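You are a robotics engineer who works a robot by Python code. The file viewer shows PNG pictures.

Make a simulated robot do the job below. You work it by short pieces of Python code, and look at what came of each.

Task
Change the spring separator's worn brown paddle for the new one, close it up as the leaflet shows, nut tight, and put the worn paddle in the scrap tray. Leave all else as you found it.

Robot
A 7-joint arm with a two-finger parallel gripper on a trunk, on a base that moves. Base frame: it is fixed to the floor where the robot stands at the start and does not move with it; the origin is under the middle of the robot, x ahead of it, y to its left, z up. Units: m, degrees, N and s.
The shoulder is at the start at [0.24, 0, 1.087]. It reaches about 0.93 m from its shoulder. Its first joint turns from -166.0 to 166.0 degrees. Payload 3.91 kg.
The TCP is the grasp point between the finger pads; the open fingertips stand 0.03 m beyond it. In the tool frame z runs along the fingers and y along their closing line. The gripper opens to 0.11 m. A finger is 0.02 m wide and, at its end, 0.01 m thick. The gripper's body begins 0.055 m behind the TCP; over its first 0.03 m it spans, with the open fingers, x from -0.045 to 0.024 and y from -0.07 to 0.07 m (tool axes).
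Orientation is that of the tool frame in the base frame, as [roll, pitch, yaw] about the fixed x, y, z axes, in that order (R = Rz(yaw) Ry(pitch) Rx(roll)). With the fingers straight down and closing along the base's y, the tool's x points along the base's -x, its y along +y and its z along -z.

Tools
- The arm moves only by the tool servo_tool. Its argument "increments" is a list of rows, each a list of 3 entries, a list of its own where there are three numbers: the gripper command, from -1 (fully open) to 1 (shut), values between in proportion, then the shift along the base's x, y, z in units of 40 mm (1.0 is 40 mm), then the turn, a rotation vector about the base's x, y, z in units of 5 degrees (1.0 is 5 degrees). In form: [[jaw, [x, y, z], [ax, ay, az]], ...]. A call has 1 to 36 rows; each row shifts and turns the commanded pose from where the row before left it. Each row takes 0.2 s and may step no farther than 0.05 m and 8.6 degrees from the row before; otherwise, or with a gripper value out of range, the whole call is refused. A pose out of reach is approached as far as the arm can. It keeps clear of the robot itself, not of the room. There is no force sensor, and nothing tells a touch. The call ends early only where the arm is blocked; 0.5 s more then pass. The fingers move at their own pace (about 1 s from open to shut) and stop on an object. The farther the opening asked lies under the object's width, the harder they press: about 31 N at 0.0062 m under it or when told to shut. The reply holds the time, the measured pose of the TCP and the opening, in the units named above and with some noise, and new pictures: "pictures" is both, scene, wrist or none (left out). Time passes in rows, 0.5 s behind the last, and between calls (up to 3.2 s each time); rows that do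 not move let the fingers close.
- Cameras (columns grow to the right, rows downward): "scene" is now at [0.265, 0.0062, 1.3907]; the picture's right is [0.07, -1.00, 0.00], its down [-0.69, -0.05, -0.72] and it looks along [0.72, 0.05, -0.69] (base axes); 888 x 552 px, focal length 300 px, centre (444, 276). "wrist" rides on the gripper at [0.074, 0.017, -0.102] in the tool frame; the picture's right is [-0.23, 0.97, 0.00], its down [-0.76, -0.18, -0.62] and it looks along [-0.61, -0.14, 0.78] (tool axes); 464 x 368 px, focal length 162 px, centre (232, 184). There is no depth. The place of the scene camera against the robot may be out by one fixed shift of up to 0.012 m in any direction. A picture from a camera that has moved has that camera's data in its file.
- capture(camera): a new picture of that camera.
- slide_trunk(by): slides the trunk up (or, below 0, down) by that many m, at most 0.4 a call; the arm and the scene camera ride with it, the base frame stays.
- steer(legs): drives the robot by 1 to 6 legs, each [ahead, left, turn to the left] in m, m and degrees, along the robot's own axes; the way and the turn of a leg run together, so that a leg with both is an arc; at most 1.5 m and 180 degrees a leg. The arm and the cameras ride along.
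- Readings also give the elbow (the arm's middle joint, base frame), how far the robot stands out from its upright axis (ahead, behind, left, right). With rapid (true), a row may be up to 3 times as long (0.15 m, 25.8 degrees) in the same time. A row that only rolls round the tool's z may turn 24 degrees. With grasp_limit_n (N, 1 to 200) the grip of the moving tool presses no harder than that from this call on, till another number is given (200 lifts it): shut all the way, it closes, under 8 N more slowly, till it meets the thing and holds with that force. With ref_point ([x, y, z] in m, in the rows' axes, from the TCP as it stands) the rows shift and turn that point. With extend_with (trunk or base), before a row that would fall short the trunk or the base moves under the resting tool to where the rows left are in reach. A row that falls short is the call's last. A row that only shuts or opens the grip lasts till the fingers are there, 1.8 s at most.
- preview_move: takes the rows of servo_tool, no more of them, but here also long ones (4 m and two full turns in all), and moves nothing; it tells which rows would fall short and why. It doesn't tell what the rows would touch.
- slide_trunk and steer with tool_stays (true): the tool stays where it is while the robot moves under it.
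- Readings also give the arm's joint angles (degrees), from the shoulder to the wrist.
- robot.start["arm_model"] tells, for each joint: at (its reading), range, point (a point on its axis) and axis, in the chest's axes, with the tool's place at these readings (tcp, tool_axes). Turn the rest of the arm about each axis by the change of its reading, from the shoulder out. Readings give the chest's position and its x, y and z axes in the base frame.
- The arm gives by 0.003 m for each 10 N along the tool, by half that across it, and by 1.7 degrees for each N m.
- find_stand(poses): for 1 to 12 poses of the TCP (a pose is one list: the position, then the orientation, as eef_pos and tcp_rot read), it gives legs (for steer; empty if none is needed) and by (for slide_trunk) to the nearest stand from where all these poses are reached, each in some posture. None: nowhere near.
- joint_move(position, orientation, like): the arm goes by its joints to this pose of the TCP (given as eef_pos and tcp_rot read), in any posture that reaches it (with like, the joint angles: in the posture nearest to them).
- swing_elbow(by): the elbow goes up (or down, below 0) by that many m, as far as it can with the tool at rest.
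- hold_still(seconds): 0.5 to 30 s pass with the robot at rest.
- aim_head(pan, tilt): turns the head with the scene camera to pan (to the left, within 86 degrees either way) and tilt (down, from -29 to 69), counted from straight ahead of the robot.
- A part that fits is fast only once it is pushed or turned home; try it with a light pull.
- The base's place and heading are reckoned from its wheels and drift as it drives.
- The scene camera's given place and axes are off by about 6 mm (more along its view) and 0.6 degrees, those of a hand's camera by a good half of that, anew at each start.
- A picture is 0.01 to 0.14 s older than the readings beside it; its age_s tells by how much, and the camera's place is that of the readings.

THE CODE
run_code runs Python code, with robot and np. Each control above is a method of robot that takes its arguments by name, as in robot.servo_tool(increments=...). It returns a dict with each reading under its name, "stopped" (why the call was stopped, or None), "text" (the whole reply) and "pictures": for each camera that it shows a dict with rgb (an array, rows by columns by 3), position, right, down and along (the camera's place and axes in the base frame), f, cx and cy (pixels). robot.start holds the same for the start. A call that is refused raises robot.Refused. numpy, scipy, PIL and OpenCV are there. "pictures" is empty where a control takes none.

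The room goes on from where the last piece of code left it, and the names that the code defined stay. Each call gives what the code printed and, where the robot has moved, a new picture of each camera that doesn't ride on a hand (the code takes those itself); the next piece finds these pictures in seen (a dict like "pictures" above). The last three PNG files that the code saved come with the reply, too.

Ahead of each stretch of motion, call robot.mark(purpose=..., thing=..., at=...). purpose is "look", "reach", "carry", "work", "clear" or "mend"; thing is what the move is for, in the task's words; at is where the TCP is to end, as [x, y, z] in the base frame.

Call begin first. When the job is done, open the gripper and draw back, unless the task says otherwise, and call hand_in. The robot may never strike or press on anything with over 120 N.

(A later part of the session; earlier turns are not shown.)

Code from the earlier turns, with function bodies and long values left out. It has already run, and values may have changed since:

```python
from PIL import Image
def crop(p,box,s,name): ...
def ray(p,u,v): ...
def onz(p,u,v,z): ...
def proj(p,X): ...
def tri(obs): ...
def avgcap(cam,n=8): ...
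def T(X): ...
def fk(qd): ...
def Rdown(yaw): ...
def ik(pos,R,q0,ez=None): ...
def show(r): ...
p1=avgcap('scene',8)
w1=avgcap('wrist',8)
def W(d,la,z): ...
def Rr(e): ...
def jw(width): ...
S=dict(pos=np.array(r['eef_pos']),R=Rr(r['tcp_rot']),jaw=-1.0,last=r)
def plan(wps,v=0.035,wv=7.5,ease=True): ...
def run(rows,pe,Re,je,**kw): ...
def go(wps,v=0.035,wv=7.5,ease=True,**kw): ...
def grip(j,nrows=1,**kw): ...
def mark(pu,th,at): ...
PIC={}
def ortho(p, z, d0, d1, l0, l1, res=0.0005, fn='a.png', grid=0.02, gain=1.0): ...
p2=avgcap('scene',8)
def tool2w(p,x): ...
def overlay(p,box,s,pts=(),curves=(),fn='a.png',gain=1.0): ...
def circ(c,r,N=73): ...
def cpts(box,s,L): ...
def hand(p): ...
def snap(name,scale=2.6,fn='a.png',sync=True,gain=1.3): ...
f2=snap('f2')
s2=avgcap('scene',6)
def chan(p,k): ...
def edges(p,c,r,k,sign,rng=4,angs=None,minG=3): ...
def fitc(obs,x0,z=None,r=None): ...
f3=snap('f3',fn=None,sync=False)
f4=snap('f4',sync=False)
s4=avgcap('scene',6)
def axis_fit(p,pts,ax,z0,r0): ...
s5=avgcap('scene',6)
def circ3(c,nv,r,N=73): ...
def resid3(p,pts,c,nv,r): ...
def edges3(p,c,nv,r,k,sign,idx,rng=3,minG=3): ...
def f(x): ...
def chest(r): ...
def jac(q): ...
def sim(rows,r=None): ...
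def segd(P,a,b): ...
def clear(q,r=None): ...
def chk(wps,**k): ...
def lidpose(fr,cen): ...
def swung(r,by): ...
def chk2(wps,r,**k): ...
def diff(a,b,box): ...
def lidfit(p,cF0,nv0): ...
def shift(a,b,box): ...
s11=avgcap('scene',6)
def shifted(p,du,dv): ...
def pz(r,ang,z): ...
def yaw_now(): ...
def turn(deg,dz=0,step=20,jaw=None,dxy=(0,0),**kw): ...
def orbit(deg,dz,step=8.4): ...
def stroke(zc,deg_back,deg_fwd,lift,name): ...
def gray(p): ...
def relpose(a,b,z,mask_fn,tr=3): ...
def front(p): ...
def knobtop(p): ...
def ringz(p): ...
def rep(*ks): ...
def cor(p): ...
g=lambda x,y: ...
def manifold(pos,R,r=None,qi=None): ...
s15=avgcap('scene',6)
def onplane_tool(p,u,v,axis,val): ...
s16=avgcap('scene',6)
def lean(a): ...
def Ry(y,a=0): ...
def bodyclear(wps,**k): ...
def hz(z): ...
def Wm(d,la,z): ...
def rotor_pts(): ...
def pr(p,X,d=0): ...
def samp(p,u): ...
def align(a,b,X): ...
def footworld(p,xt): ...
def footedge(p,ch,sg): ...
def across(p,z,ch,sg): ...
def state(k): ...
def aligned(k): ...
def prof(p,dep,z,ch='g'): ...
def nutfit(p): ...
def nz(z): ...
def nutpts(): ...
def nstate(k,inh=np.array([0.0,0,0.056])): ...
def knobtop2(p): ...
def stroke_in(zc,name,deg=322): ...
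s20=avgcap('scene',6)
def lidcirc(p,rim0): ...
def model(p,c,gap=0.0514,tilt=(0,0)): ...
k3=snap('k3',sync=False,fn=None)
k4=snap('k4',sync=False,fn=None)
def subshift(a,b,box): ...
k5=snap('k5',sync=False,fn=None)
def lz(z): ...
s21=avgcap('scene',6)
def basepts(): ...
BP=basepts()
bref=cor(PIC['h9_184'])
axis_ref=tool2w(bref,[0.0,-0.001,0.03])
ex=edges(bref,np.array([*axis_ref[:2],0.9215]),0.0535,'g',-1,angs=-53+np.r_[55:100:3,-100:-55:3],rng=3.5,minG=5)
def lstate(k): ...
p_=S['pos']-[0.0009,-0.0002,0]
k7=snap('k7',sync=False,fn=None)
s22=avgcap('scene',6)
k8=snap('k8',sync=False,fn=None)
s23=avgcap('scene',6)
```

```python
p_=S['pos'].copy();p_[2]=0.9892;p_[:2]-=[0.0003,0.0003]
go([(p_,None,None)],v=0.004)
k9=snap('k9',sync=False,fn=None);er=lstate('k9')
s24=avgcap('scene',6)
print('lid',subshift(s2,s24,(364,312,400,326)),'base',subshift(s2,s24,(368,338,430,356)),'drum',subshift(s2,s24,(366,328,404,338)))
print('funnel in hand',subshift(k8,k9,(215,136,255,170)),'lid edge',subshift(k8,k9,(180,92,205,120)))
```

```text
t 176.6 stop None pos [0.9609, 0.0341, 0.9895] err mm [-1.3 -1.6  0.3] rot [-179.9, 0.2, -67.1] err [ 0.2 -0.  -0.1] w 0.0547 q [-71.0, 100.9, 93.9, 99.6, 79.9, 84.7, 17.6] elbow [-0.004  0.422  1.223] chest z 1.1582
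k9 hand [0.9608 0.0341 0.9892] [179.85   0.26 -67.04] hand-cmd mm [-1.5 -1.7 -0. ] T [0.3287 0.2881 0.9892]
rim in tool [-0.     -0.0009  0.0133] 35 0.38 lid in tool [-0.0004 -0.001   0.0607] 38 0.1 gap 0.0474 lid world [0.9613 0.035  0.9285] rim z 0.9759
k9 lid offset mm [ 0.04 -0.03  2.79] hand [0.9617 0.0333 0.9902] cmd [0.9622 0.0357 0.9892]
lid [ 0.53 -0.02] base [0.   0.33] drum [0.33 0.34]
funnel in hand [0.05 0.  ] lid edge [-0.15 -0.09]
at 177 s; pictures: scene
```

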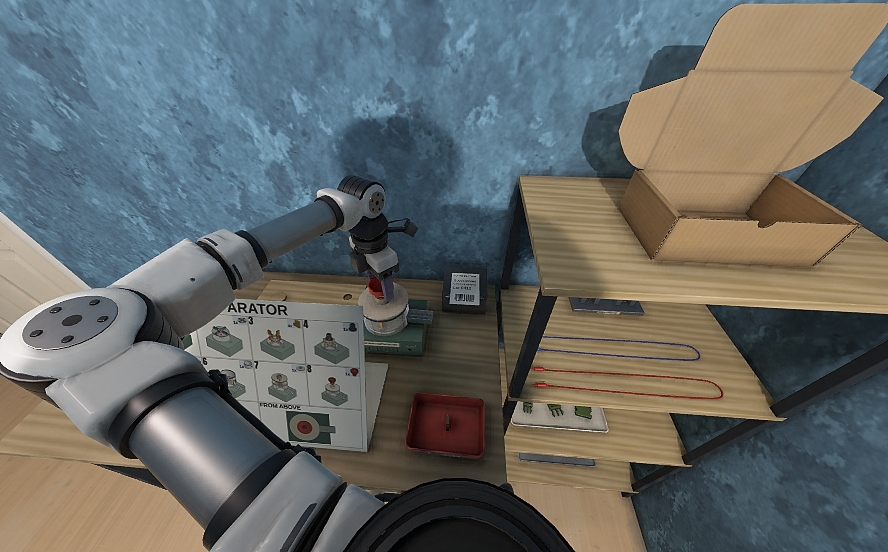

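```python
print('f2->f3 funnel',subshift(f2,f3,(215,132,250,150)),'lid L',subshift(f2,f3,(174,100,200,135)),'lid R',subshift(f2,f3,(268,95,294,130)))
print('f3->f4 funnel',subshift(f3,f4,(215,128,250,143)),subshift(f3,f4,(210,180,260,200)),'lid L',subshift(f3,f4,(174,100,200,135)),'lid R',subshift(f3,f4,(268,95,294,130)))
print('k3->k4 funnel',subshift(k3,k4,(215,132,250,147)),subshift(k3,k4,(210,183,260,203)),'lid L',subshift(k3,k4,(174,100,200,135)),'lid R',subshift(k3,k4,(268,95,294,130)))
print('k4->k5 funnel',subshift(k4,k5,(215,132,250,147)),subshift(k4,k5,(210,183,260,203)),'lid L',subshift(k4,k5,(174,100,200,135)),'lid R',subshift(k4,k5,(268,95,294,130)))
for nm,x in (('s4',s4),('s5',s5),('s11',s11),('s15',s15),('s16',s16),('s20',s20),('s21',s21)):print(nm,'drum',subshift(s2,x,(366,329,404,338)),'base',subshift(s2,x,(368,338,430,356)))
sA=avgcap('scene',16)
overlay(sA,(250,315,365,410),11,fn='a.png',gain=1.5)
overlay(p1,(205,360,365,410),9,fn='b.png',gain=1.7)
Image.fromarray(w1['rgb']).crop((225,95,380,185)).rotate(180).resize((1395,810),Image.BICUBIC).point(lambda v:min(255,int(v*1.35))).save('c.png')
```

```text
f2->f3 funnel [0.56 0.17] lid L [ 0.67 -0.08] lid R [0.76 0.5 ]
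f3->f4 funnel [ 0.03 -0.04] [ 0.13 -0.59] lid L [ 0.13 -0.43] lid R [-3.98 -6.81]
k3->k4 funnel [-0.18  0.02] [0.   0.03] lid L [-0.2   0.23] lid R [0.26 0.21]
k4->k5 funnel [-0.08  0.35] [-0.27 -0.19] lid L [-0.12 -0.04] lid R [-0.07 -0.13]
s4 drum [ 0.06 -0.01] base [ 0.01 -0.01]
s5 drum [0.29 0.15] base [0.05 0.17]
s11 drum [ 0.1  -0.07] base [ 0.04 -0.15]
s15 drum [ 0.12 -0.02] base [ 0.04 -0.02]
s16 drum [0.5  0.67] base [0.16 0.62]
s20 drum [0.49 0.62] base [0.14 0.59]
s21 drum [0.3  0.41] base [-0.01  0.35]
at 177 s; pictures: a.png, b.png, c.png
```

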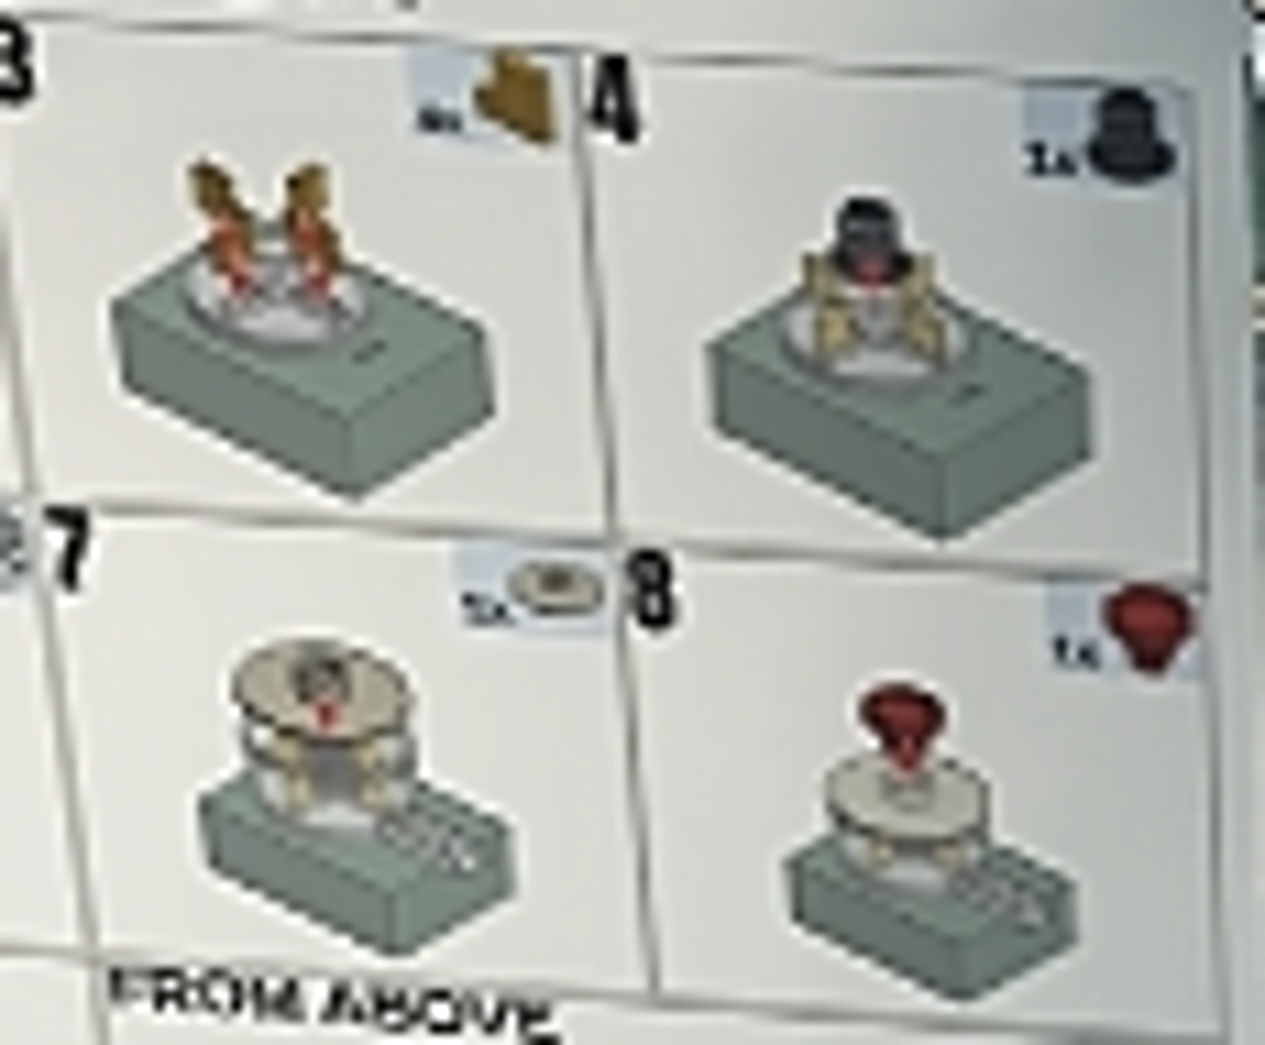

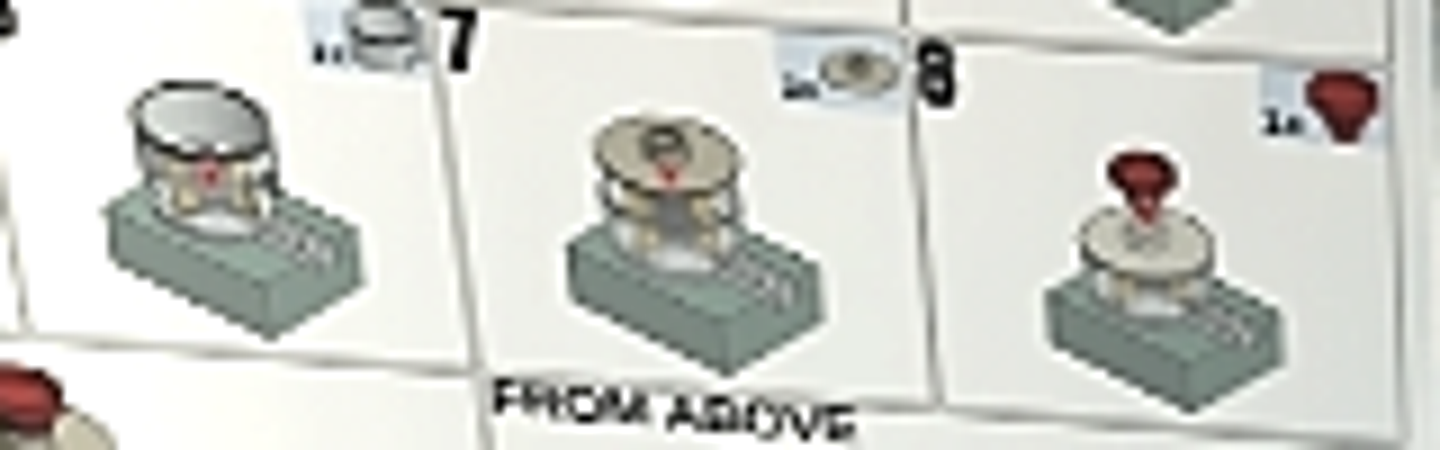

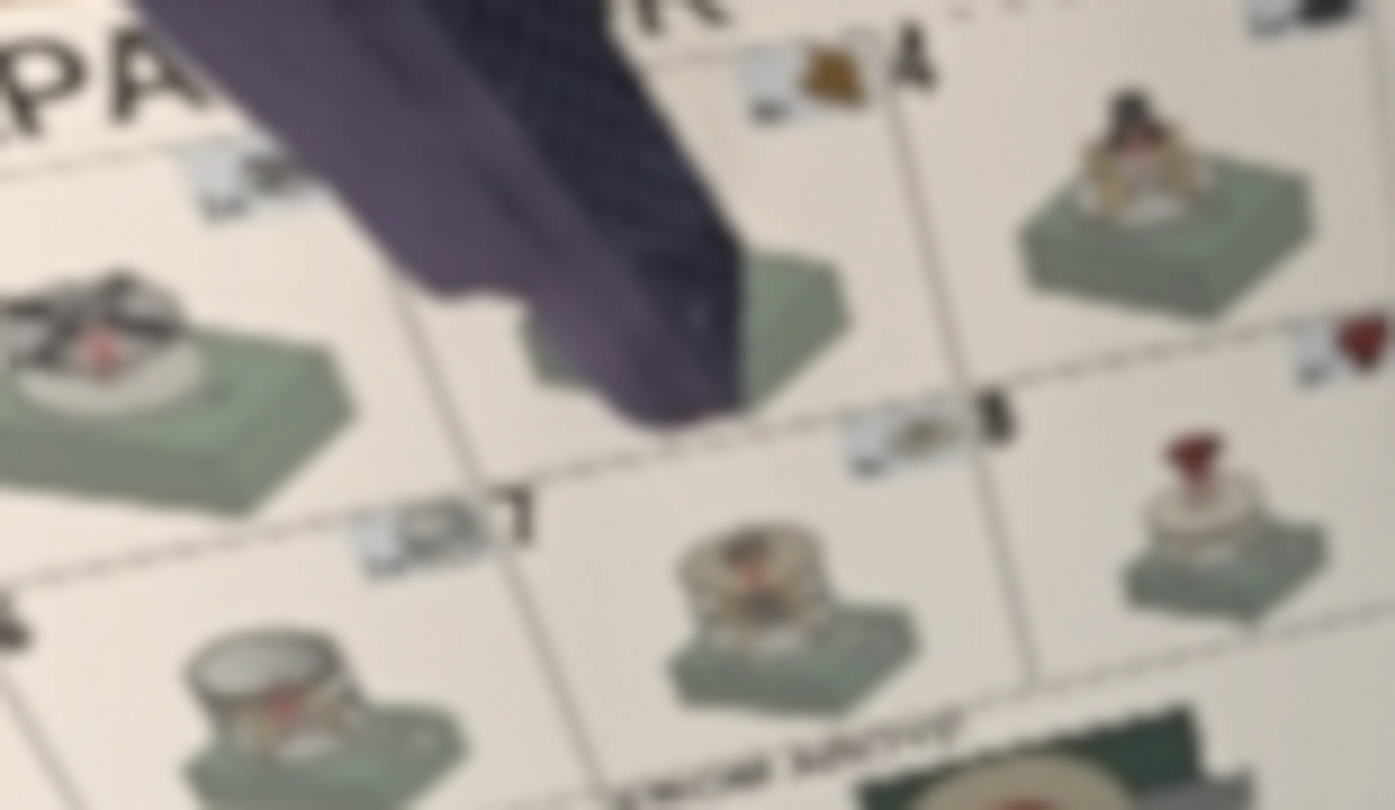

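```python
axis_ref=np.array([0.9619,0.0353,0.908])
er=lstate('k9')
mark('work','lid with funnel',lz(0.987))
p_=S['pos']-er*[1,1,0]
go([(p_+[0,0,0.009],None,None)],v=0.005)
go([(p_,None,None)],v=0.004)
k10=snap('k10',sync=False,fn=None);er=lstate('k10')
s25=avgcap('scene',6)
print('lid',subshift(s2,s25,(364,312,400,326)),'base',subshift(s2,s25,(368,338,430,356)),'drum',subshift(s2,s25,(366,329,404,338)))
```

```text
rim in tool [-0.     -0.0009  0.0133] 35 0.38 lid in tool [-0.0004 -0.001   0.0607] 38 0.1 gap 0.0474 lid world [0.9613 0.035  0.9285] rim z 0.9759
k9 lid offset mm [ 0.32 -1.02  2.79] hand [0.9617 0.0333 0.9902] cmd [0.9622 0.0357 0.9892]
t 177.5 stop None pos [0.9622, 0.0354, 0.9993] err mm [ 0.3 -1.4  1.1] rot [-179.9, 0.2, -67.1] err [ 0.2 -0.  -0.1] w 0.0547 q [-71.1, 101.5, 93.1, 99.4, 79.1, 85.3, 17.9] elbow [-0.005  0.421  1.23 ] chest z 1.1582
t 178.5 stop None pos [0.9599, 0.0354, 0.9896] err mm [-2.  -1.4  0.4] rot [-179.9, 0.2, -67.1] err [ 0.2 -0.  -0.1] w 0.0547 q [-71.2, 100.9, 93.8, 99.8, 79.9, 84.6, 17.7] elbow [-0.006  0.422  1.223] chest z 1.1582
k10 hand [0.9617 0.035  0.9884] [-179.99    0.05  -67.03] hand-cmd mm [-0.3 -1.8 -0.8] T [0.3293 0.2893 0.9884]
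rim in tool [ 0.0011 -0.0009  0.0122] 34 0.42 lid in tool [-0.0004 -0.001   0.0607] 38 0.11 gap 0.0485 lid world [0.9624 0.0358 0.9277] rim z 0.9761
k10 lid offset mm [-0.21  0.52  3.3 ] hand [0.9609 0.035  0.9907] cmd [0.9619 0.0368 0.9892]
lid [0.46 0.07] base [-0.    0.34] drum [0.38 0.38]
at 179 s; pictures: scene
```

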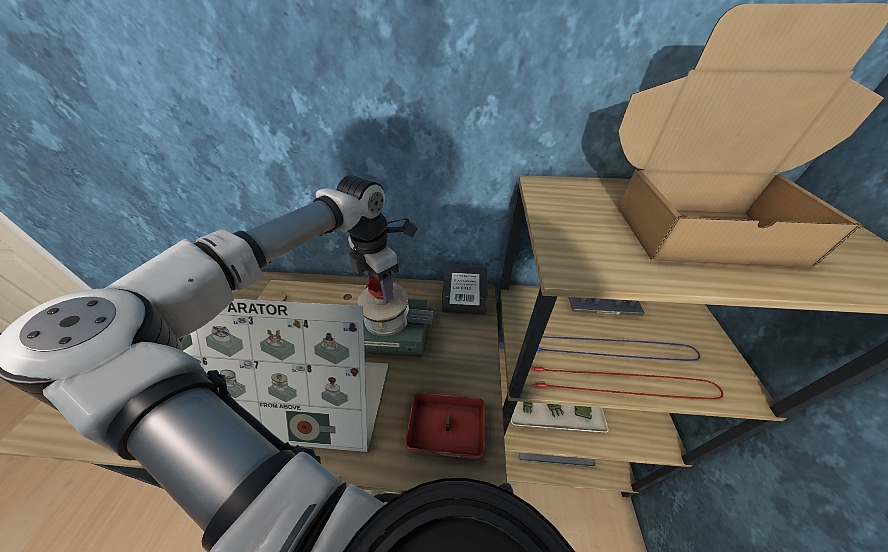

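```python
def lidscene(x,z):
    q=shifted(x,3.98,-1.0);c0=np.array([0.9635,0.0358,z])
    e=edges(q,c0,0.0594,'g',-1,angs=np.r_[-120:-50:4],rng=2.5,minG=4)+edges(q,c0,0.0594,'redn',1,angs=np.r_[40:85:4],rng=2.5,minG=1)+edges(q,c0,0.0594,'g',-1,angs=np.r_[135:215:4],rng=2.5,minG=8)
    xx,e_=fitc([(q,e)],[*c0,0.0594],z=z)
    return (xx*1000).round(2),len(e),e_
for nm,x,z in (('orig',p2,0.9267),('orig',s2,0.9267),('k7',s22,0.9267),('k8',s23,0.9267),('k9',s24,0.9293),('k10',s25,0.9293)):print(nm,lidscene(x,z),x['position'],subshift(s2,x,(368,338,430,356)))
Image.fromarray(np.vstack([np.hstack([overlay(x,(355,280,415,340),11,fn=None,gain=1.5) for x in pair]) for pair in ((s2,s25),)])).save('a.png')
def drumfoot(p,d):
    c=cor(p);c=dict(c);c['position']=c['position']+d;a0=np.degrees(np.arctan2(*p['R'].apply([1,0.22,0])[[1,0]]))
    e=edges(c,np.array([*axis_ref[:2],0.8615]),0.057,'g',-1,angs=a0+np.arange(-12,30,2),rng=3,minG=5)
    return np.round([np.linalg.norm(onz(c,u,v,0.8615)[:2]-axis_ref[:2])*1000 for u,v in e],1)
print(drumfoot(PIC['h9_184'],0));print(drumfoot(k10,align(bref,cor(k10),BP)))
```

```text
orig (array([964.31,  35.79, 926.7 ,  59.23]), 50, np.float64(0.2)) [0.4701 0.0343 1.4599] [ 0.05 -0.01]
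orig (array([963.78,  35.7 , 926.7 ,  58.8 ]), 48, np.float64(0.19)) [0.47   0.0341 1.4599] [-0. -0.]
k7 (array([964.13,  34.14, 926.7 ,  59.17]), 50, np.float64(0.17)) [0.4701 0.0342 1.4614] [0.   0.35]
k8 (array([964.17,  34.46, 926.7 ,  59.1 ]), 49, np.float64(0.23)) [0.4687 0.0342 1.4619] [-0.01  0.35]
k9 (array([963.94,  35.12, 929.3 ,  59.61]), 50, np.float64(0.32)) [0.4701 0.0342 1.4613] [0.   0.33]
k10 (array([964.  ,  36.  , 929.3 ,  59.68]), 50, np.float64(0.37)) [0.4702 0.0342 1.4613] [-0.    0.34]
[58.  58.1 57.9 57.8 57.7 57.8 57.7 57.6 57.7 57.9 57.8 57.7 57.7 57.6
 57.7 57.7 57.7 57.6 57.6 57.7 57.6]
[58.4 58.4 58.6 58.5 58.4 58.3 58.3 58.3 58.4 58.3 58.2 58.3 58.3 58.3
 58.2 58.2 58.2 58.2 58.  58.2 58.1]
at 179 s; pictures: a.png
```

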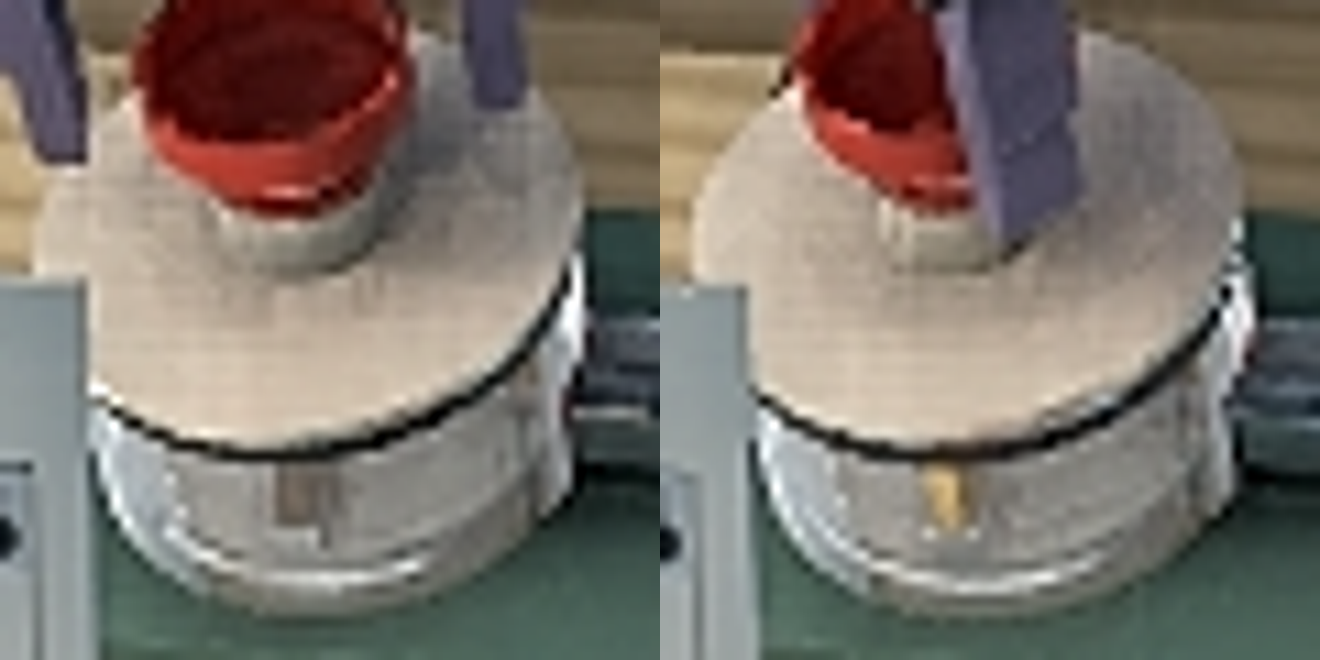

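```python
def toz(z,v=0.004): p_=S['pos'].copy();p_[2]=z;return go([(p_,None,None)],v=v)
S0=S['pos'].copy()
go([(S['pos']+[0,-0.0003,-0.0112],None,None)],v=0.003)
k11=snap('k11',sync=False,fn=None);er=lstate('k11');s26=avgcap('scene',6);print(lidscene(s26,0.9267))
toz(0.9878)
k12=snap('k12',sync=False,fn=None);er=lstate('k12');s27=avgcap('scene',6);print(lidscene(s27,0.9267))
print('base in wrist picture',subshift(k11,k12,(195,5,320,75)),subshift(k8,k9,(195,5,320,75)))
def rel(a,b):
    A_,B_=cor(a),cor(b);d=align(A_,B_,BP);return ((B_['tcp']+d+B_['R'].apply([0,0,0.06])-A_['tcp']-A_['R'].apply([0,0,0.06]))*1000).round(2)
print('k7-k8',rel(k7,k8),'k8-k11',rel(k8,k11),'k11-k12',rel(k11,k12),'k8-k9',rel(k8,k9))
```

```text
t 179.7 stop None pos [0.9614, 0.0351, 0.9867] err mm [-0.5 -1.4  8.7] rot [-179.7, -0.1, -67.0] err [ 0.  -0.3  0. ] w 0.0547 q [-71.2, 100.5, 94.2, 99.8, 80.5, 84.1, 17.6] elbow [-0.007  0.424  1.223] chest z 1.1582
k11 hand [0.96   0.0356 0.9868] [-179.79   -0.    -66.89] hand-cmd mm [-1.9 -0.9  8.8] T [0.3275 0.2892 0.9868]
rim in tool [-0.0021 -0.0015  0.0155] 35 0.3 lid in tool [-0.0004 -0.001   0.0606] 38 0.11 gap 0.0451 lid world [0.961  0.0364 0.9262] rim z 0.9712
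k11 lid offset mm [0.18 0.28 0.21] hand [0.9611 0.0347 0.9875] cmd [0.9619 0.0365 0.978 ]
(array([964.86,  35.84, 926.7 ,  59.34]), 49, np.float64(0.22))
t 180.8 stop None pos [0.9611, 0.0356, 0.9885] err mm [-0.8 -0.9  0.7] rot [180.0, 0.3, -67.0] err [ 0.3  0.1 -0. ] w 0.0547 q [-71.2, 100.9, 94.0, 99.8, 80.0, 84.5, 17.7] elbow [-0.004  0.423  1.224] chest z 1.1575
k12 hand [0.9611 0.0364 0.9877] [179.86   0.32 -66.94] hand-cmd mm [-0.8 -0.1 -0.1] T [0.3282 0.2904 0.9877]
rim in tool [ 0.0001 -0.0012  0.0132] 33 0.45 lid in tool [-0.0003 -0.0009  0.0607] 37 0.13 gap 0.0475 lid world [0.9616 0.0373 0.927 ] rim z 0.9745
k12 lid offset mm [-0.34  0.34  1.56] hand [0.9611 0.0347 0.9889] cmd [0.9619 0.0365 0.9878]
(array([965.64,  35.79, 926.7 ,  59.56]), 50, np.float64(0.26))
base in wrist picture [-1.11 -0.56] [-0.1  -0.73]
k7-k8 [ 0.06  0.31 -0.07] k8-k11 [0.39 1.6  0.1 ] k11-k12 [-0.52  0.09  1.42] k8-k9 [0.5  0.3  2.74]
at 181 s; pictures: scene
```

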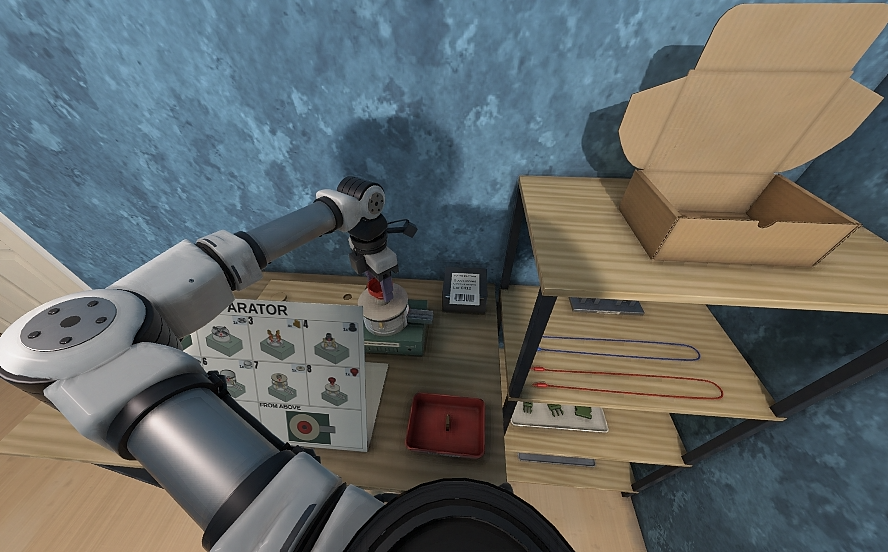

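```python
mark('work','lid with funnel',lz(0.987))
toz(0.9835)
k13=snap('k13',sync=False,fn=None);er=lstate('k13')
mark('clear','lid with funnel',lz(1.07))
go([(S['pos']+[0,0,0.002],None,jw(0.085))],v=0.004)
grip(jw(0.085),1)
k14=snap('k14',sync=False,fn=None);er=lstate('k14')
go([(lz(1.075),None,-1)],v=0.028)
k15=snap('k15',sync=False)
s28=avgcap('scene',12);print(lidscene(s28,0.9267),lidscene(p2,0.9267))
Image.fromarray(np.hstack([overlay(x,(350,265,440,360),7,fn=None,gain=1.6) for x in (p2,s28)])).save('b.png')
print('funnel',subshift(p2,s28,(366,274,396,298)),'base',subshift(p2,s28,(368,338,430,356)),'chute',subshift(p2,s28,(410,305,437,326)))
```

```text
t 181.3 stop None pos [0.9605, 0.0359, 0.9866] err mm [-1.4 -0.6  3.1] rot [-179.9, 0.1, -67.0] err [ 0.1 -0.1 -0. ] w 0.0547 q [-71.1, 100.6, 94.1, 99.6, 80.2, 84.3, 17.7] elbow [-0.004  0.422  1.22 ] chest z 1.1577
k13 hand [0.9609 0.0347 0.9874] [179.99   0.08 -67.06] hand-cmd mm [-1.1 -1.8  3.9] T [0.3286 0.2887 0.9874]
rim in tool [-0.0001 -0.0009  0.0135] 34 0.37 lid in tool [-0.0003 -0.001   0.0607] 38 0.1 gap 0.0472 lid world [0.9616 0.0354 0.9267] rim z 0.9739
k13 lid offset mm [ 0.8  -0.06 -0.09] hand [0.9619 0.0345 0.9873] cmd [0.9619 0.0365 0.9835]
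t 182.0 stop None pos [0.9607, 0.0362, 0.9849] err mm [-1.2 -0.3 -0.6] rot [-179.8, 0.1, -67.0] err [ 0.2 -0.1 -0. ] w 0.0846 q [-71.3, 100.6, 94.2, 100.0, 80.3, 84.1, 17.6] elbow [-0.008  0.422  1.22 ] chest z 1.1576
t 182.3 stop None pos [0.9607, 0.0362, 0.985] err mm [-1.2 -0.3 -0.5] rot [-179.9, 0.1, -67.0] err [ 0.1 -0.1 -0. ] w 0.0846 q [-71.3, 100.6, 94.2, 99.9, 80.3, 84.1, 17.6] elbow [-0.008  0.424  1.221] chest z 1.1576
k14 hand [0.9602 0.0345 0.985 ] [179.97   0.04 -66.93] hand-cmd mm [-1.7 -2.  -0.5] T [0.328  0.2883 0.985 ]
rim in tool [-0.0036 -0.0018  0.0164] 36 0.12 lid in tool [ 0.0001 -0.0014  0.0597] 34 0.12 gap 0.0434 lid world [0.9614 0.035  0.9253] rim z 0.9687
k14 lid offset mm [ 0.3   0.03 -0.11] hand [0.961  0.0348 0.9863] cmd [0.9619 0.0365 0.9855]
t 183.8 stop None pos [0.9608, 0.0339, 1.0763] err mm [-1.9 -1.   1.3] rot [-179.9, 0.1, -67.0] err [ 0.1 -0.1 -0. ] w 0.1096 q [-71.3, 107.0, 86.9, 96.7, 72.9, 91.0, 19.3] elbow [-0.011  0.415  1.267] chest z 1.1576
k15 hand [0.9613 0.0351 1.0762] [-179.95    0.04  -66.98] hand-cmd mm [-1.5  0.1  1.2] T [0.3288 0.2892 1.0762]
(array([964.68,  35.37, 926.7 ,  59.31]), 50, np.float64(0.22)) (array([964.31,  35.79, 926.7 ,  59.23]), 50, np.float64(0.2))
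funnel [0.43 0.1 ] base [-0.06  0.35] chute [-0.15  0.22]
at 184 s; pictures: scene, a.png, b.png
```

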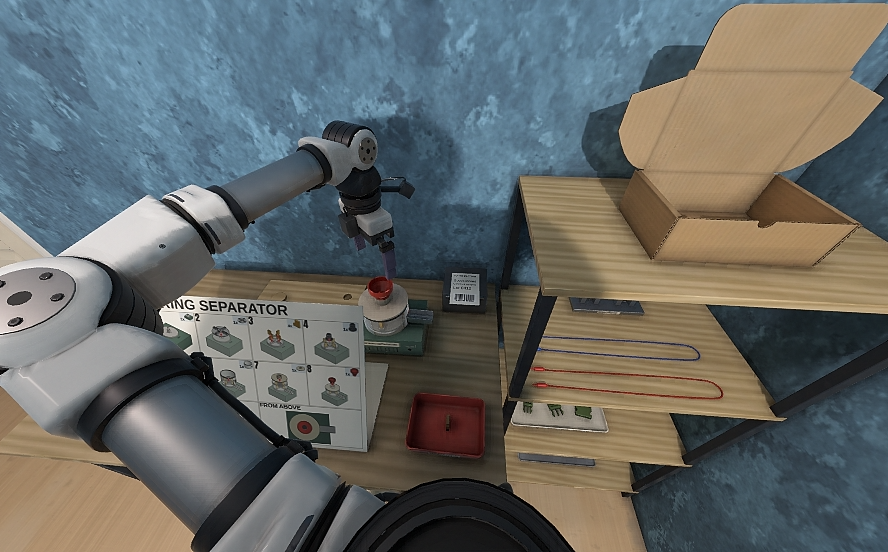

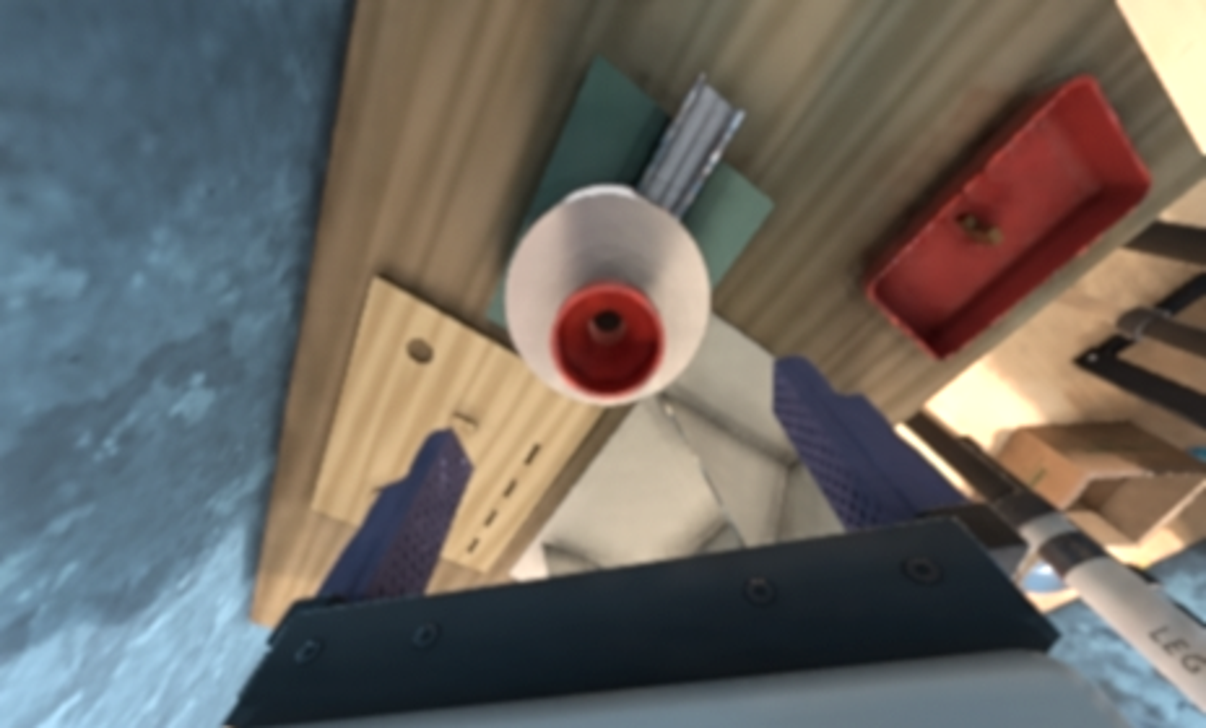

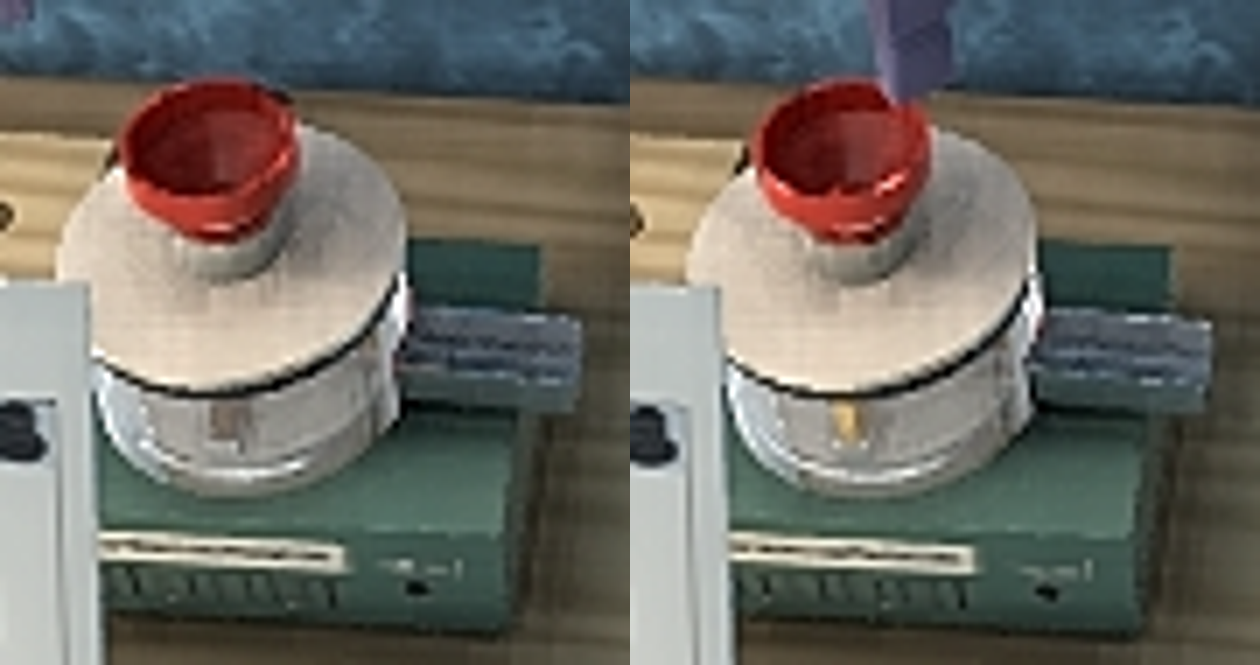

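```python
from PIL import Image
r = robot.capture(camera='scene')
im = r['pictures']['scene']['rgb']
Image.fromarray(np.asarray(im).astype('uint8')).resize((1776,1104), Image.LANCZOS).save('final_scene.png')
r2 = robot.capture(camera='wrist')
im2 = r2['pictures']['wrist']['rgb']
Image.fromarray(np.asarray(im2).astype('uint8')).resize((928,736), Image.LANCZOS).save('final_wrist.png')
print(r2['text'][:1200])
```

```text
taken
at 184 s; pictures: final_scene.png, final_wrist.png
```

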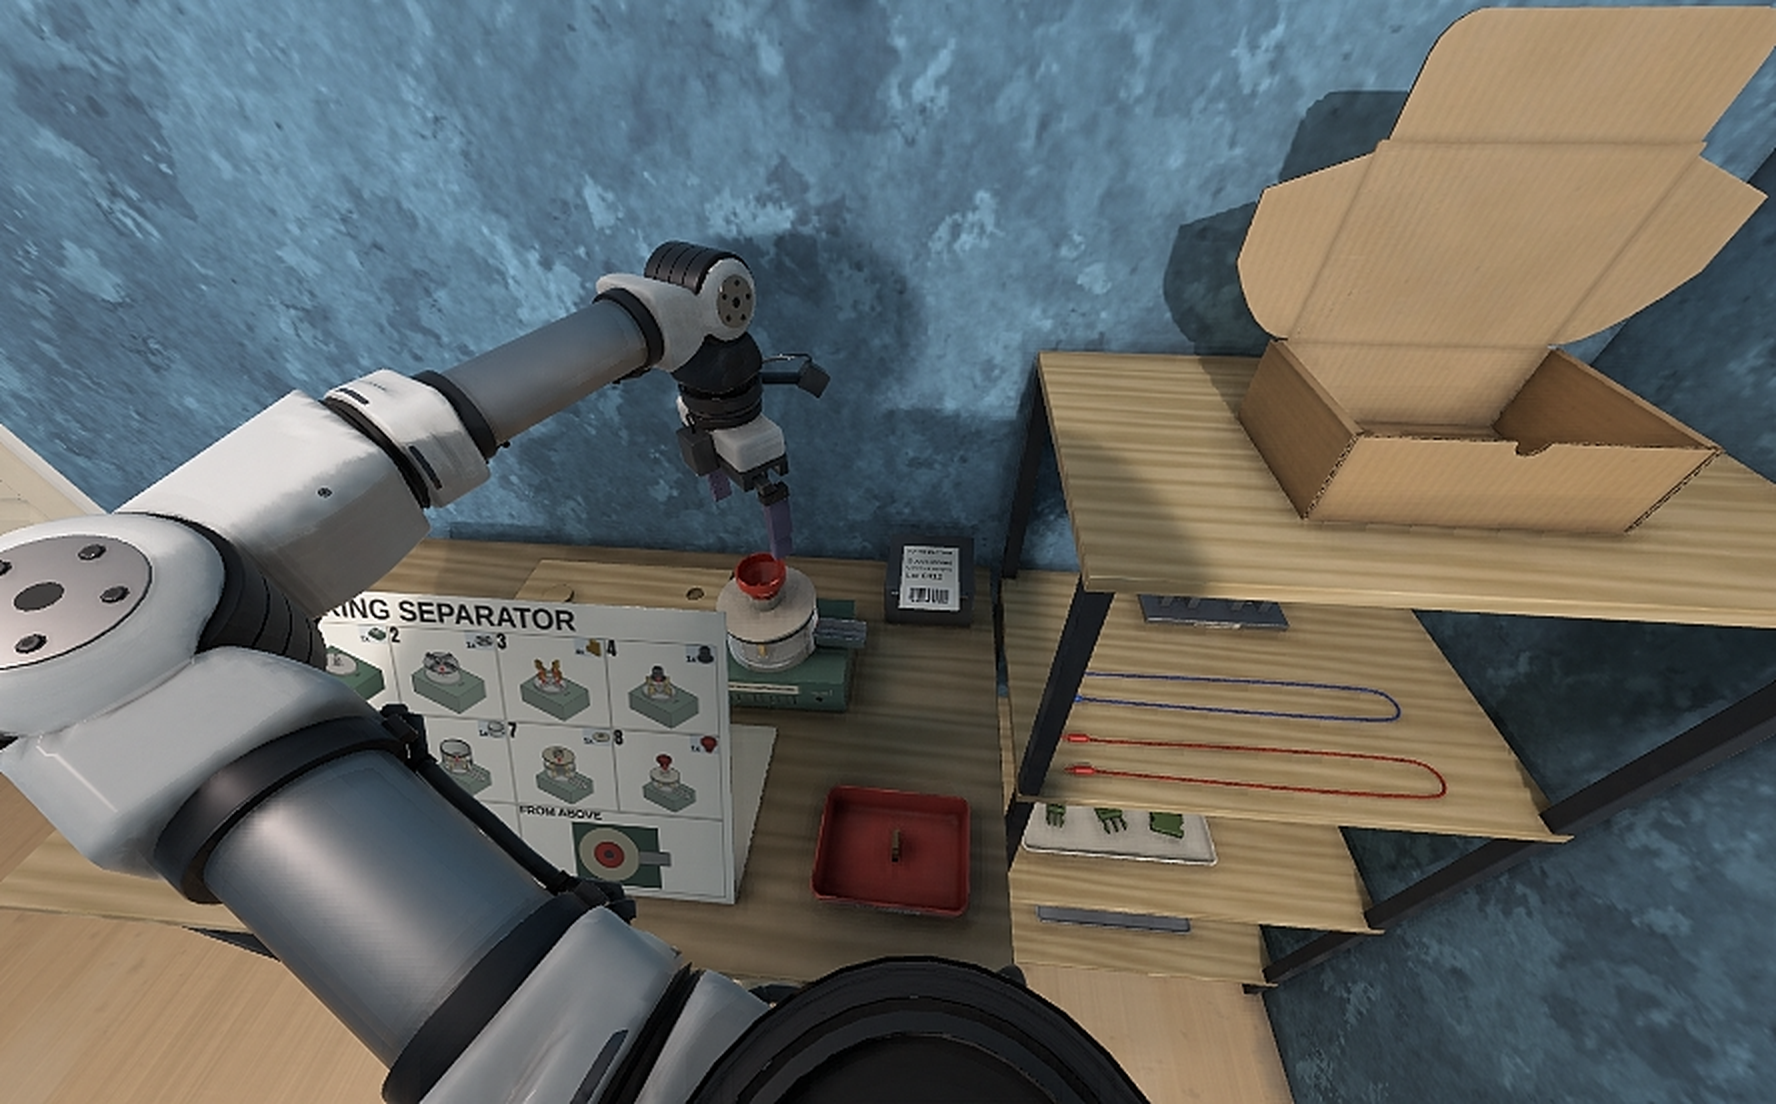

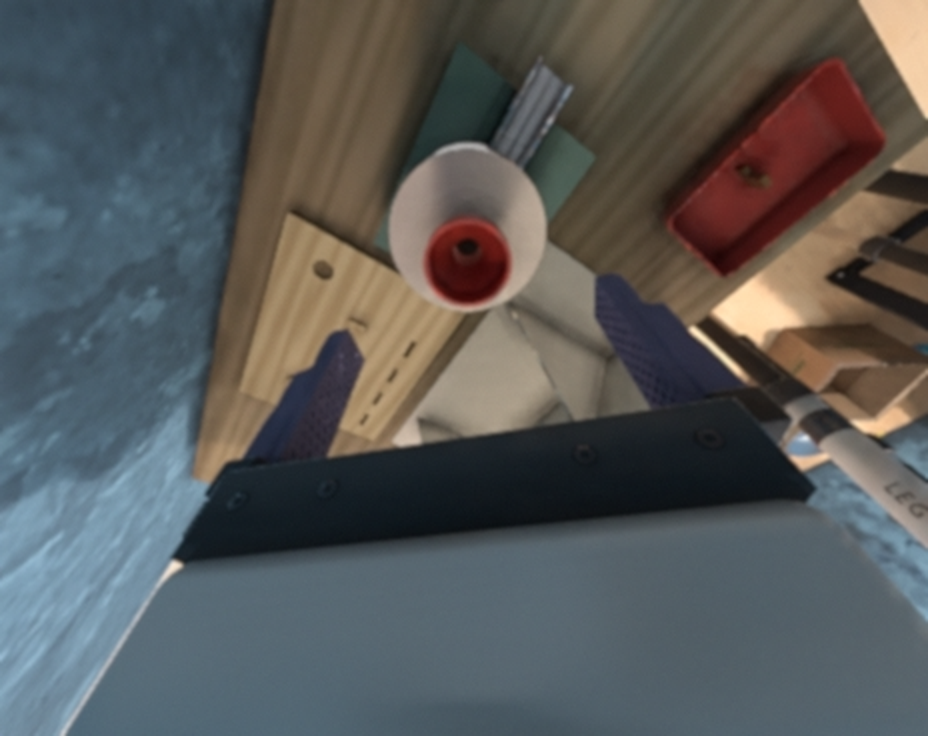

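Request:
hand_in()

```text
Handed in.
```

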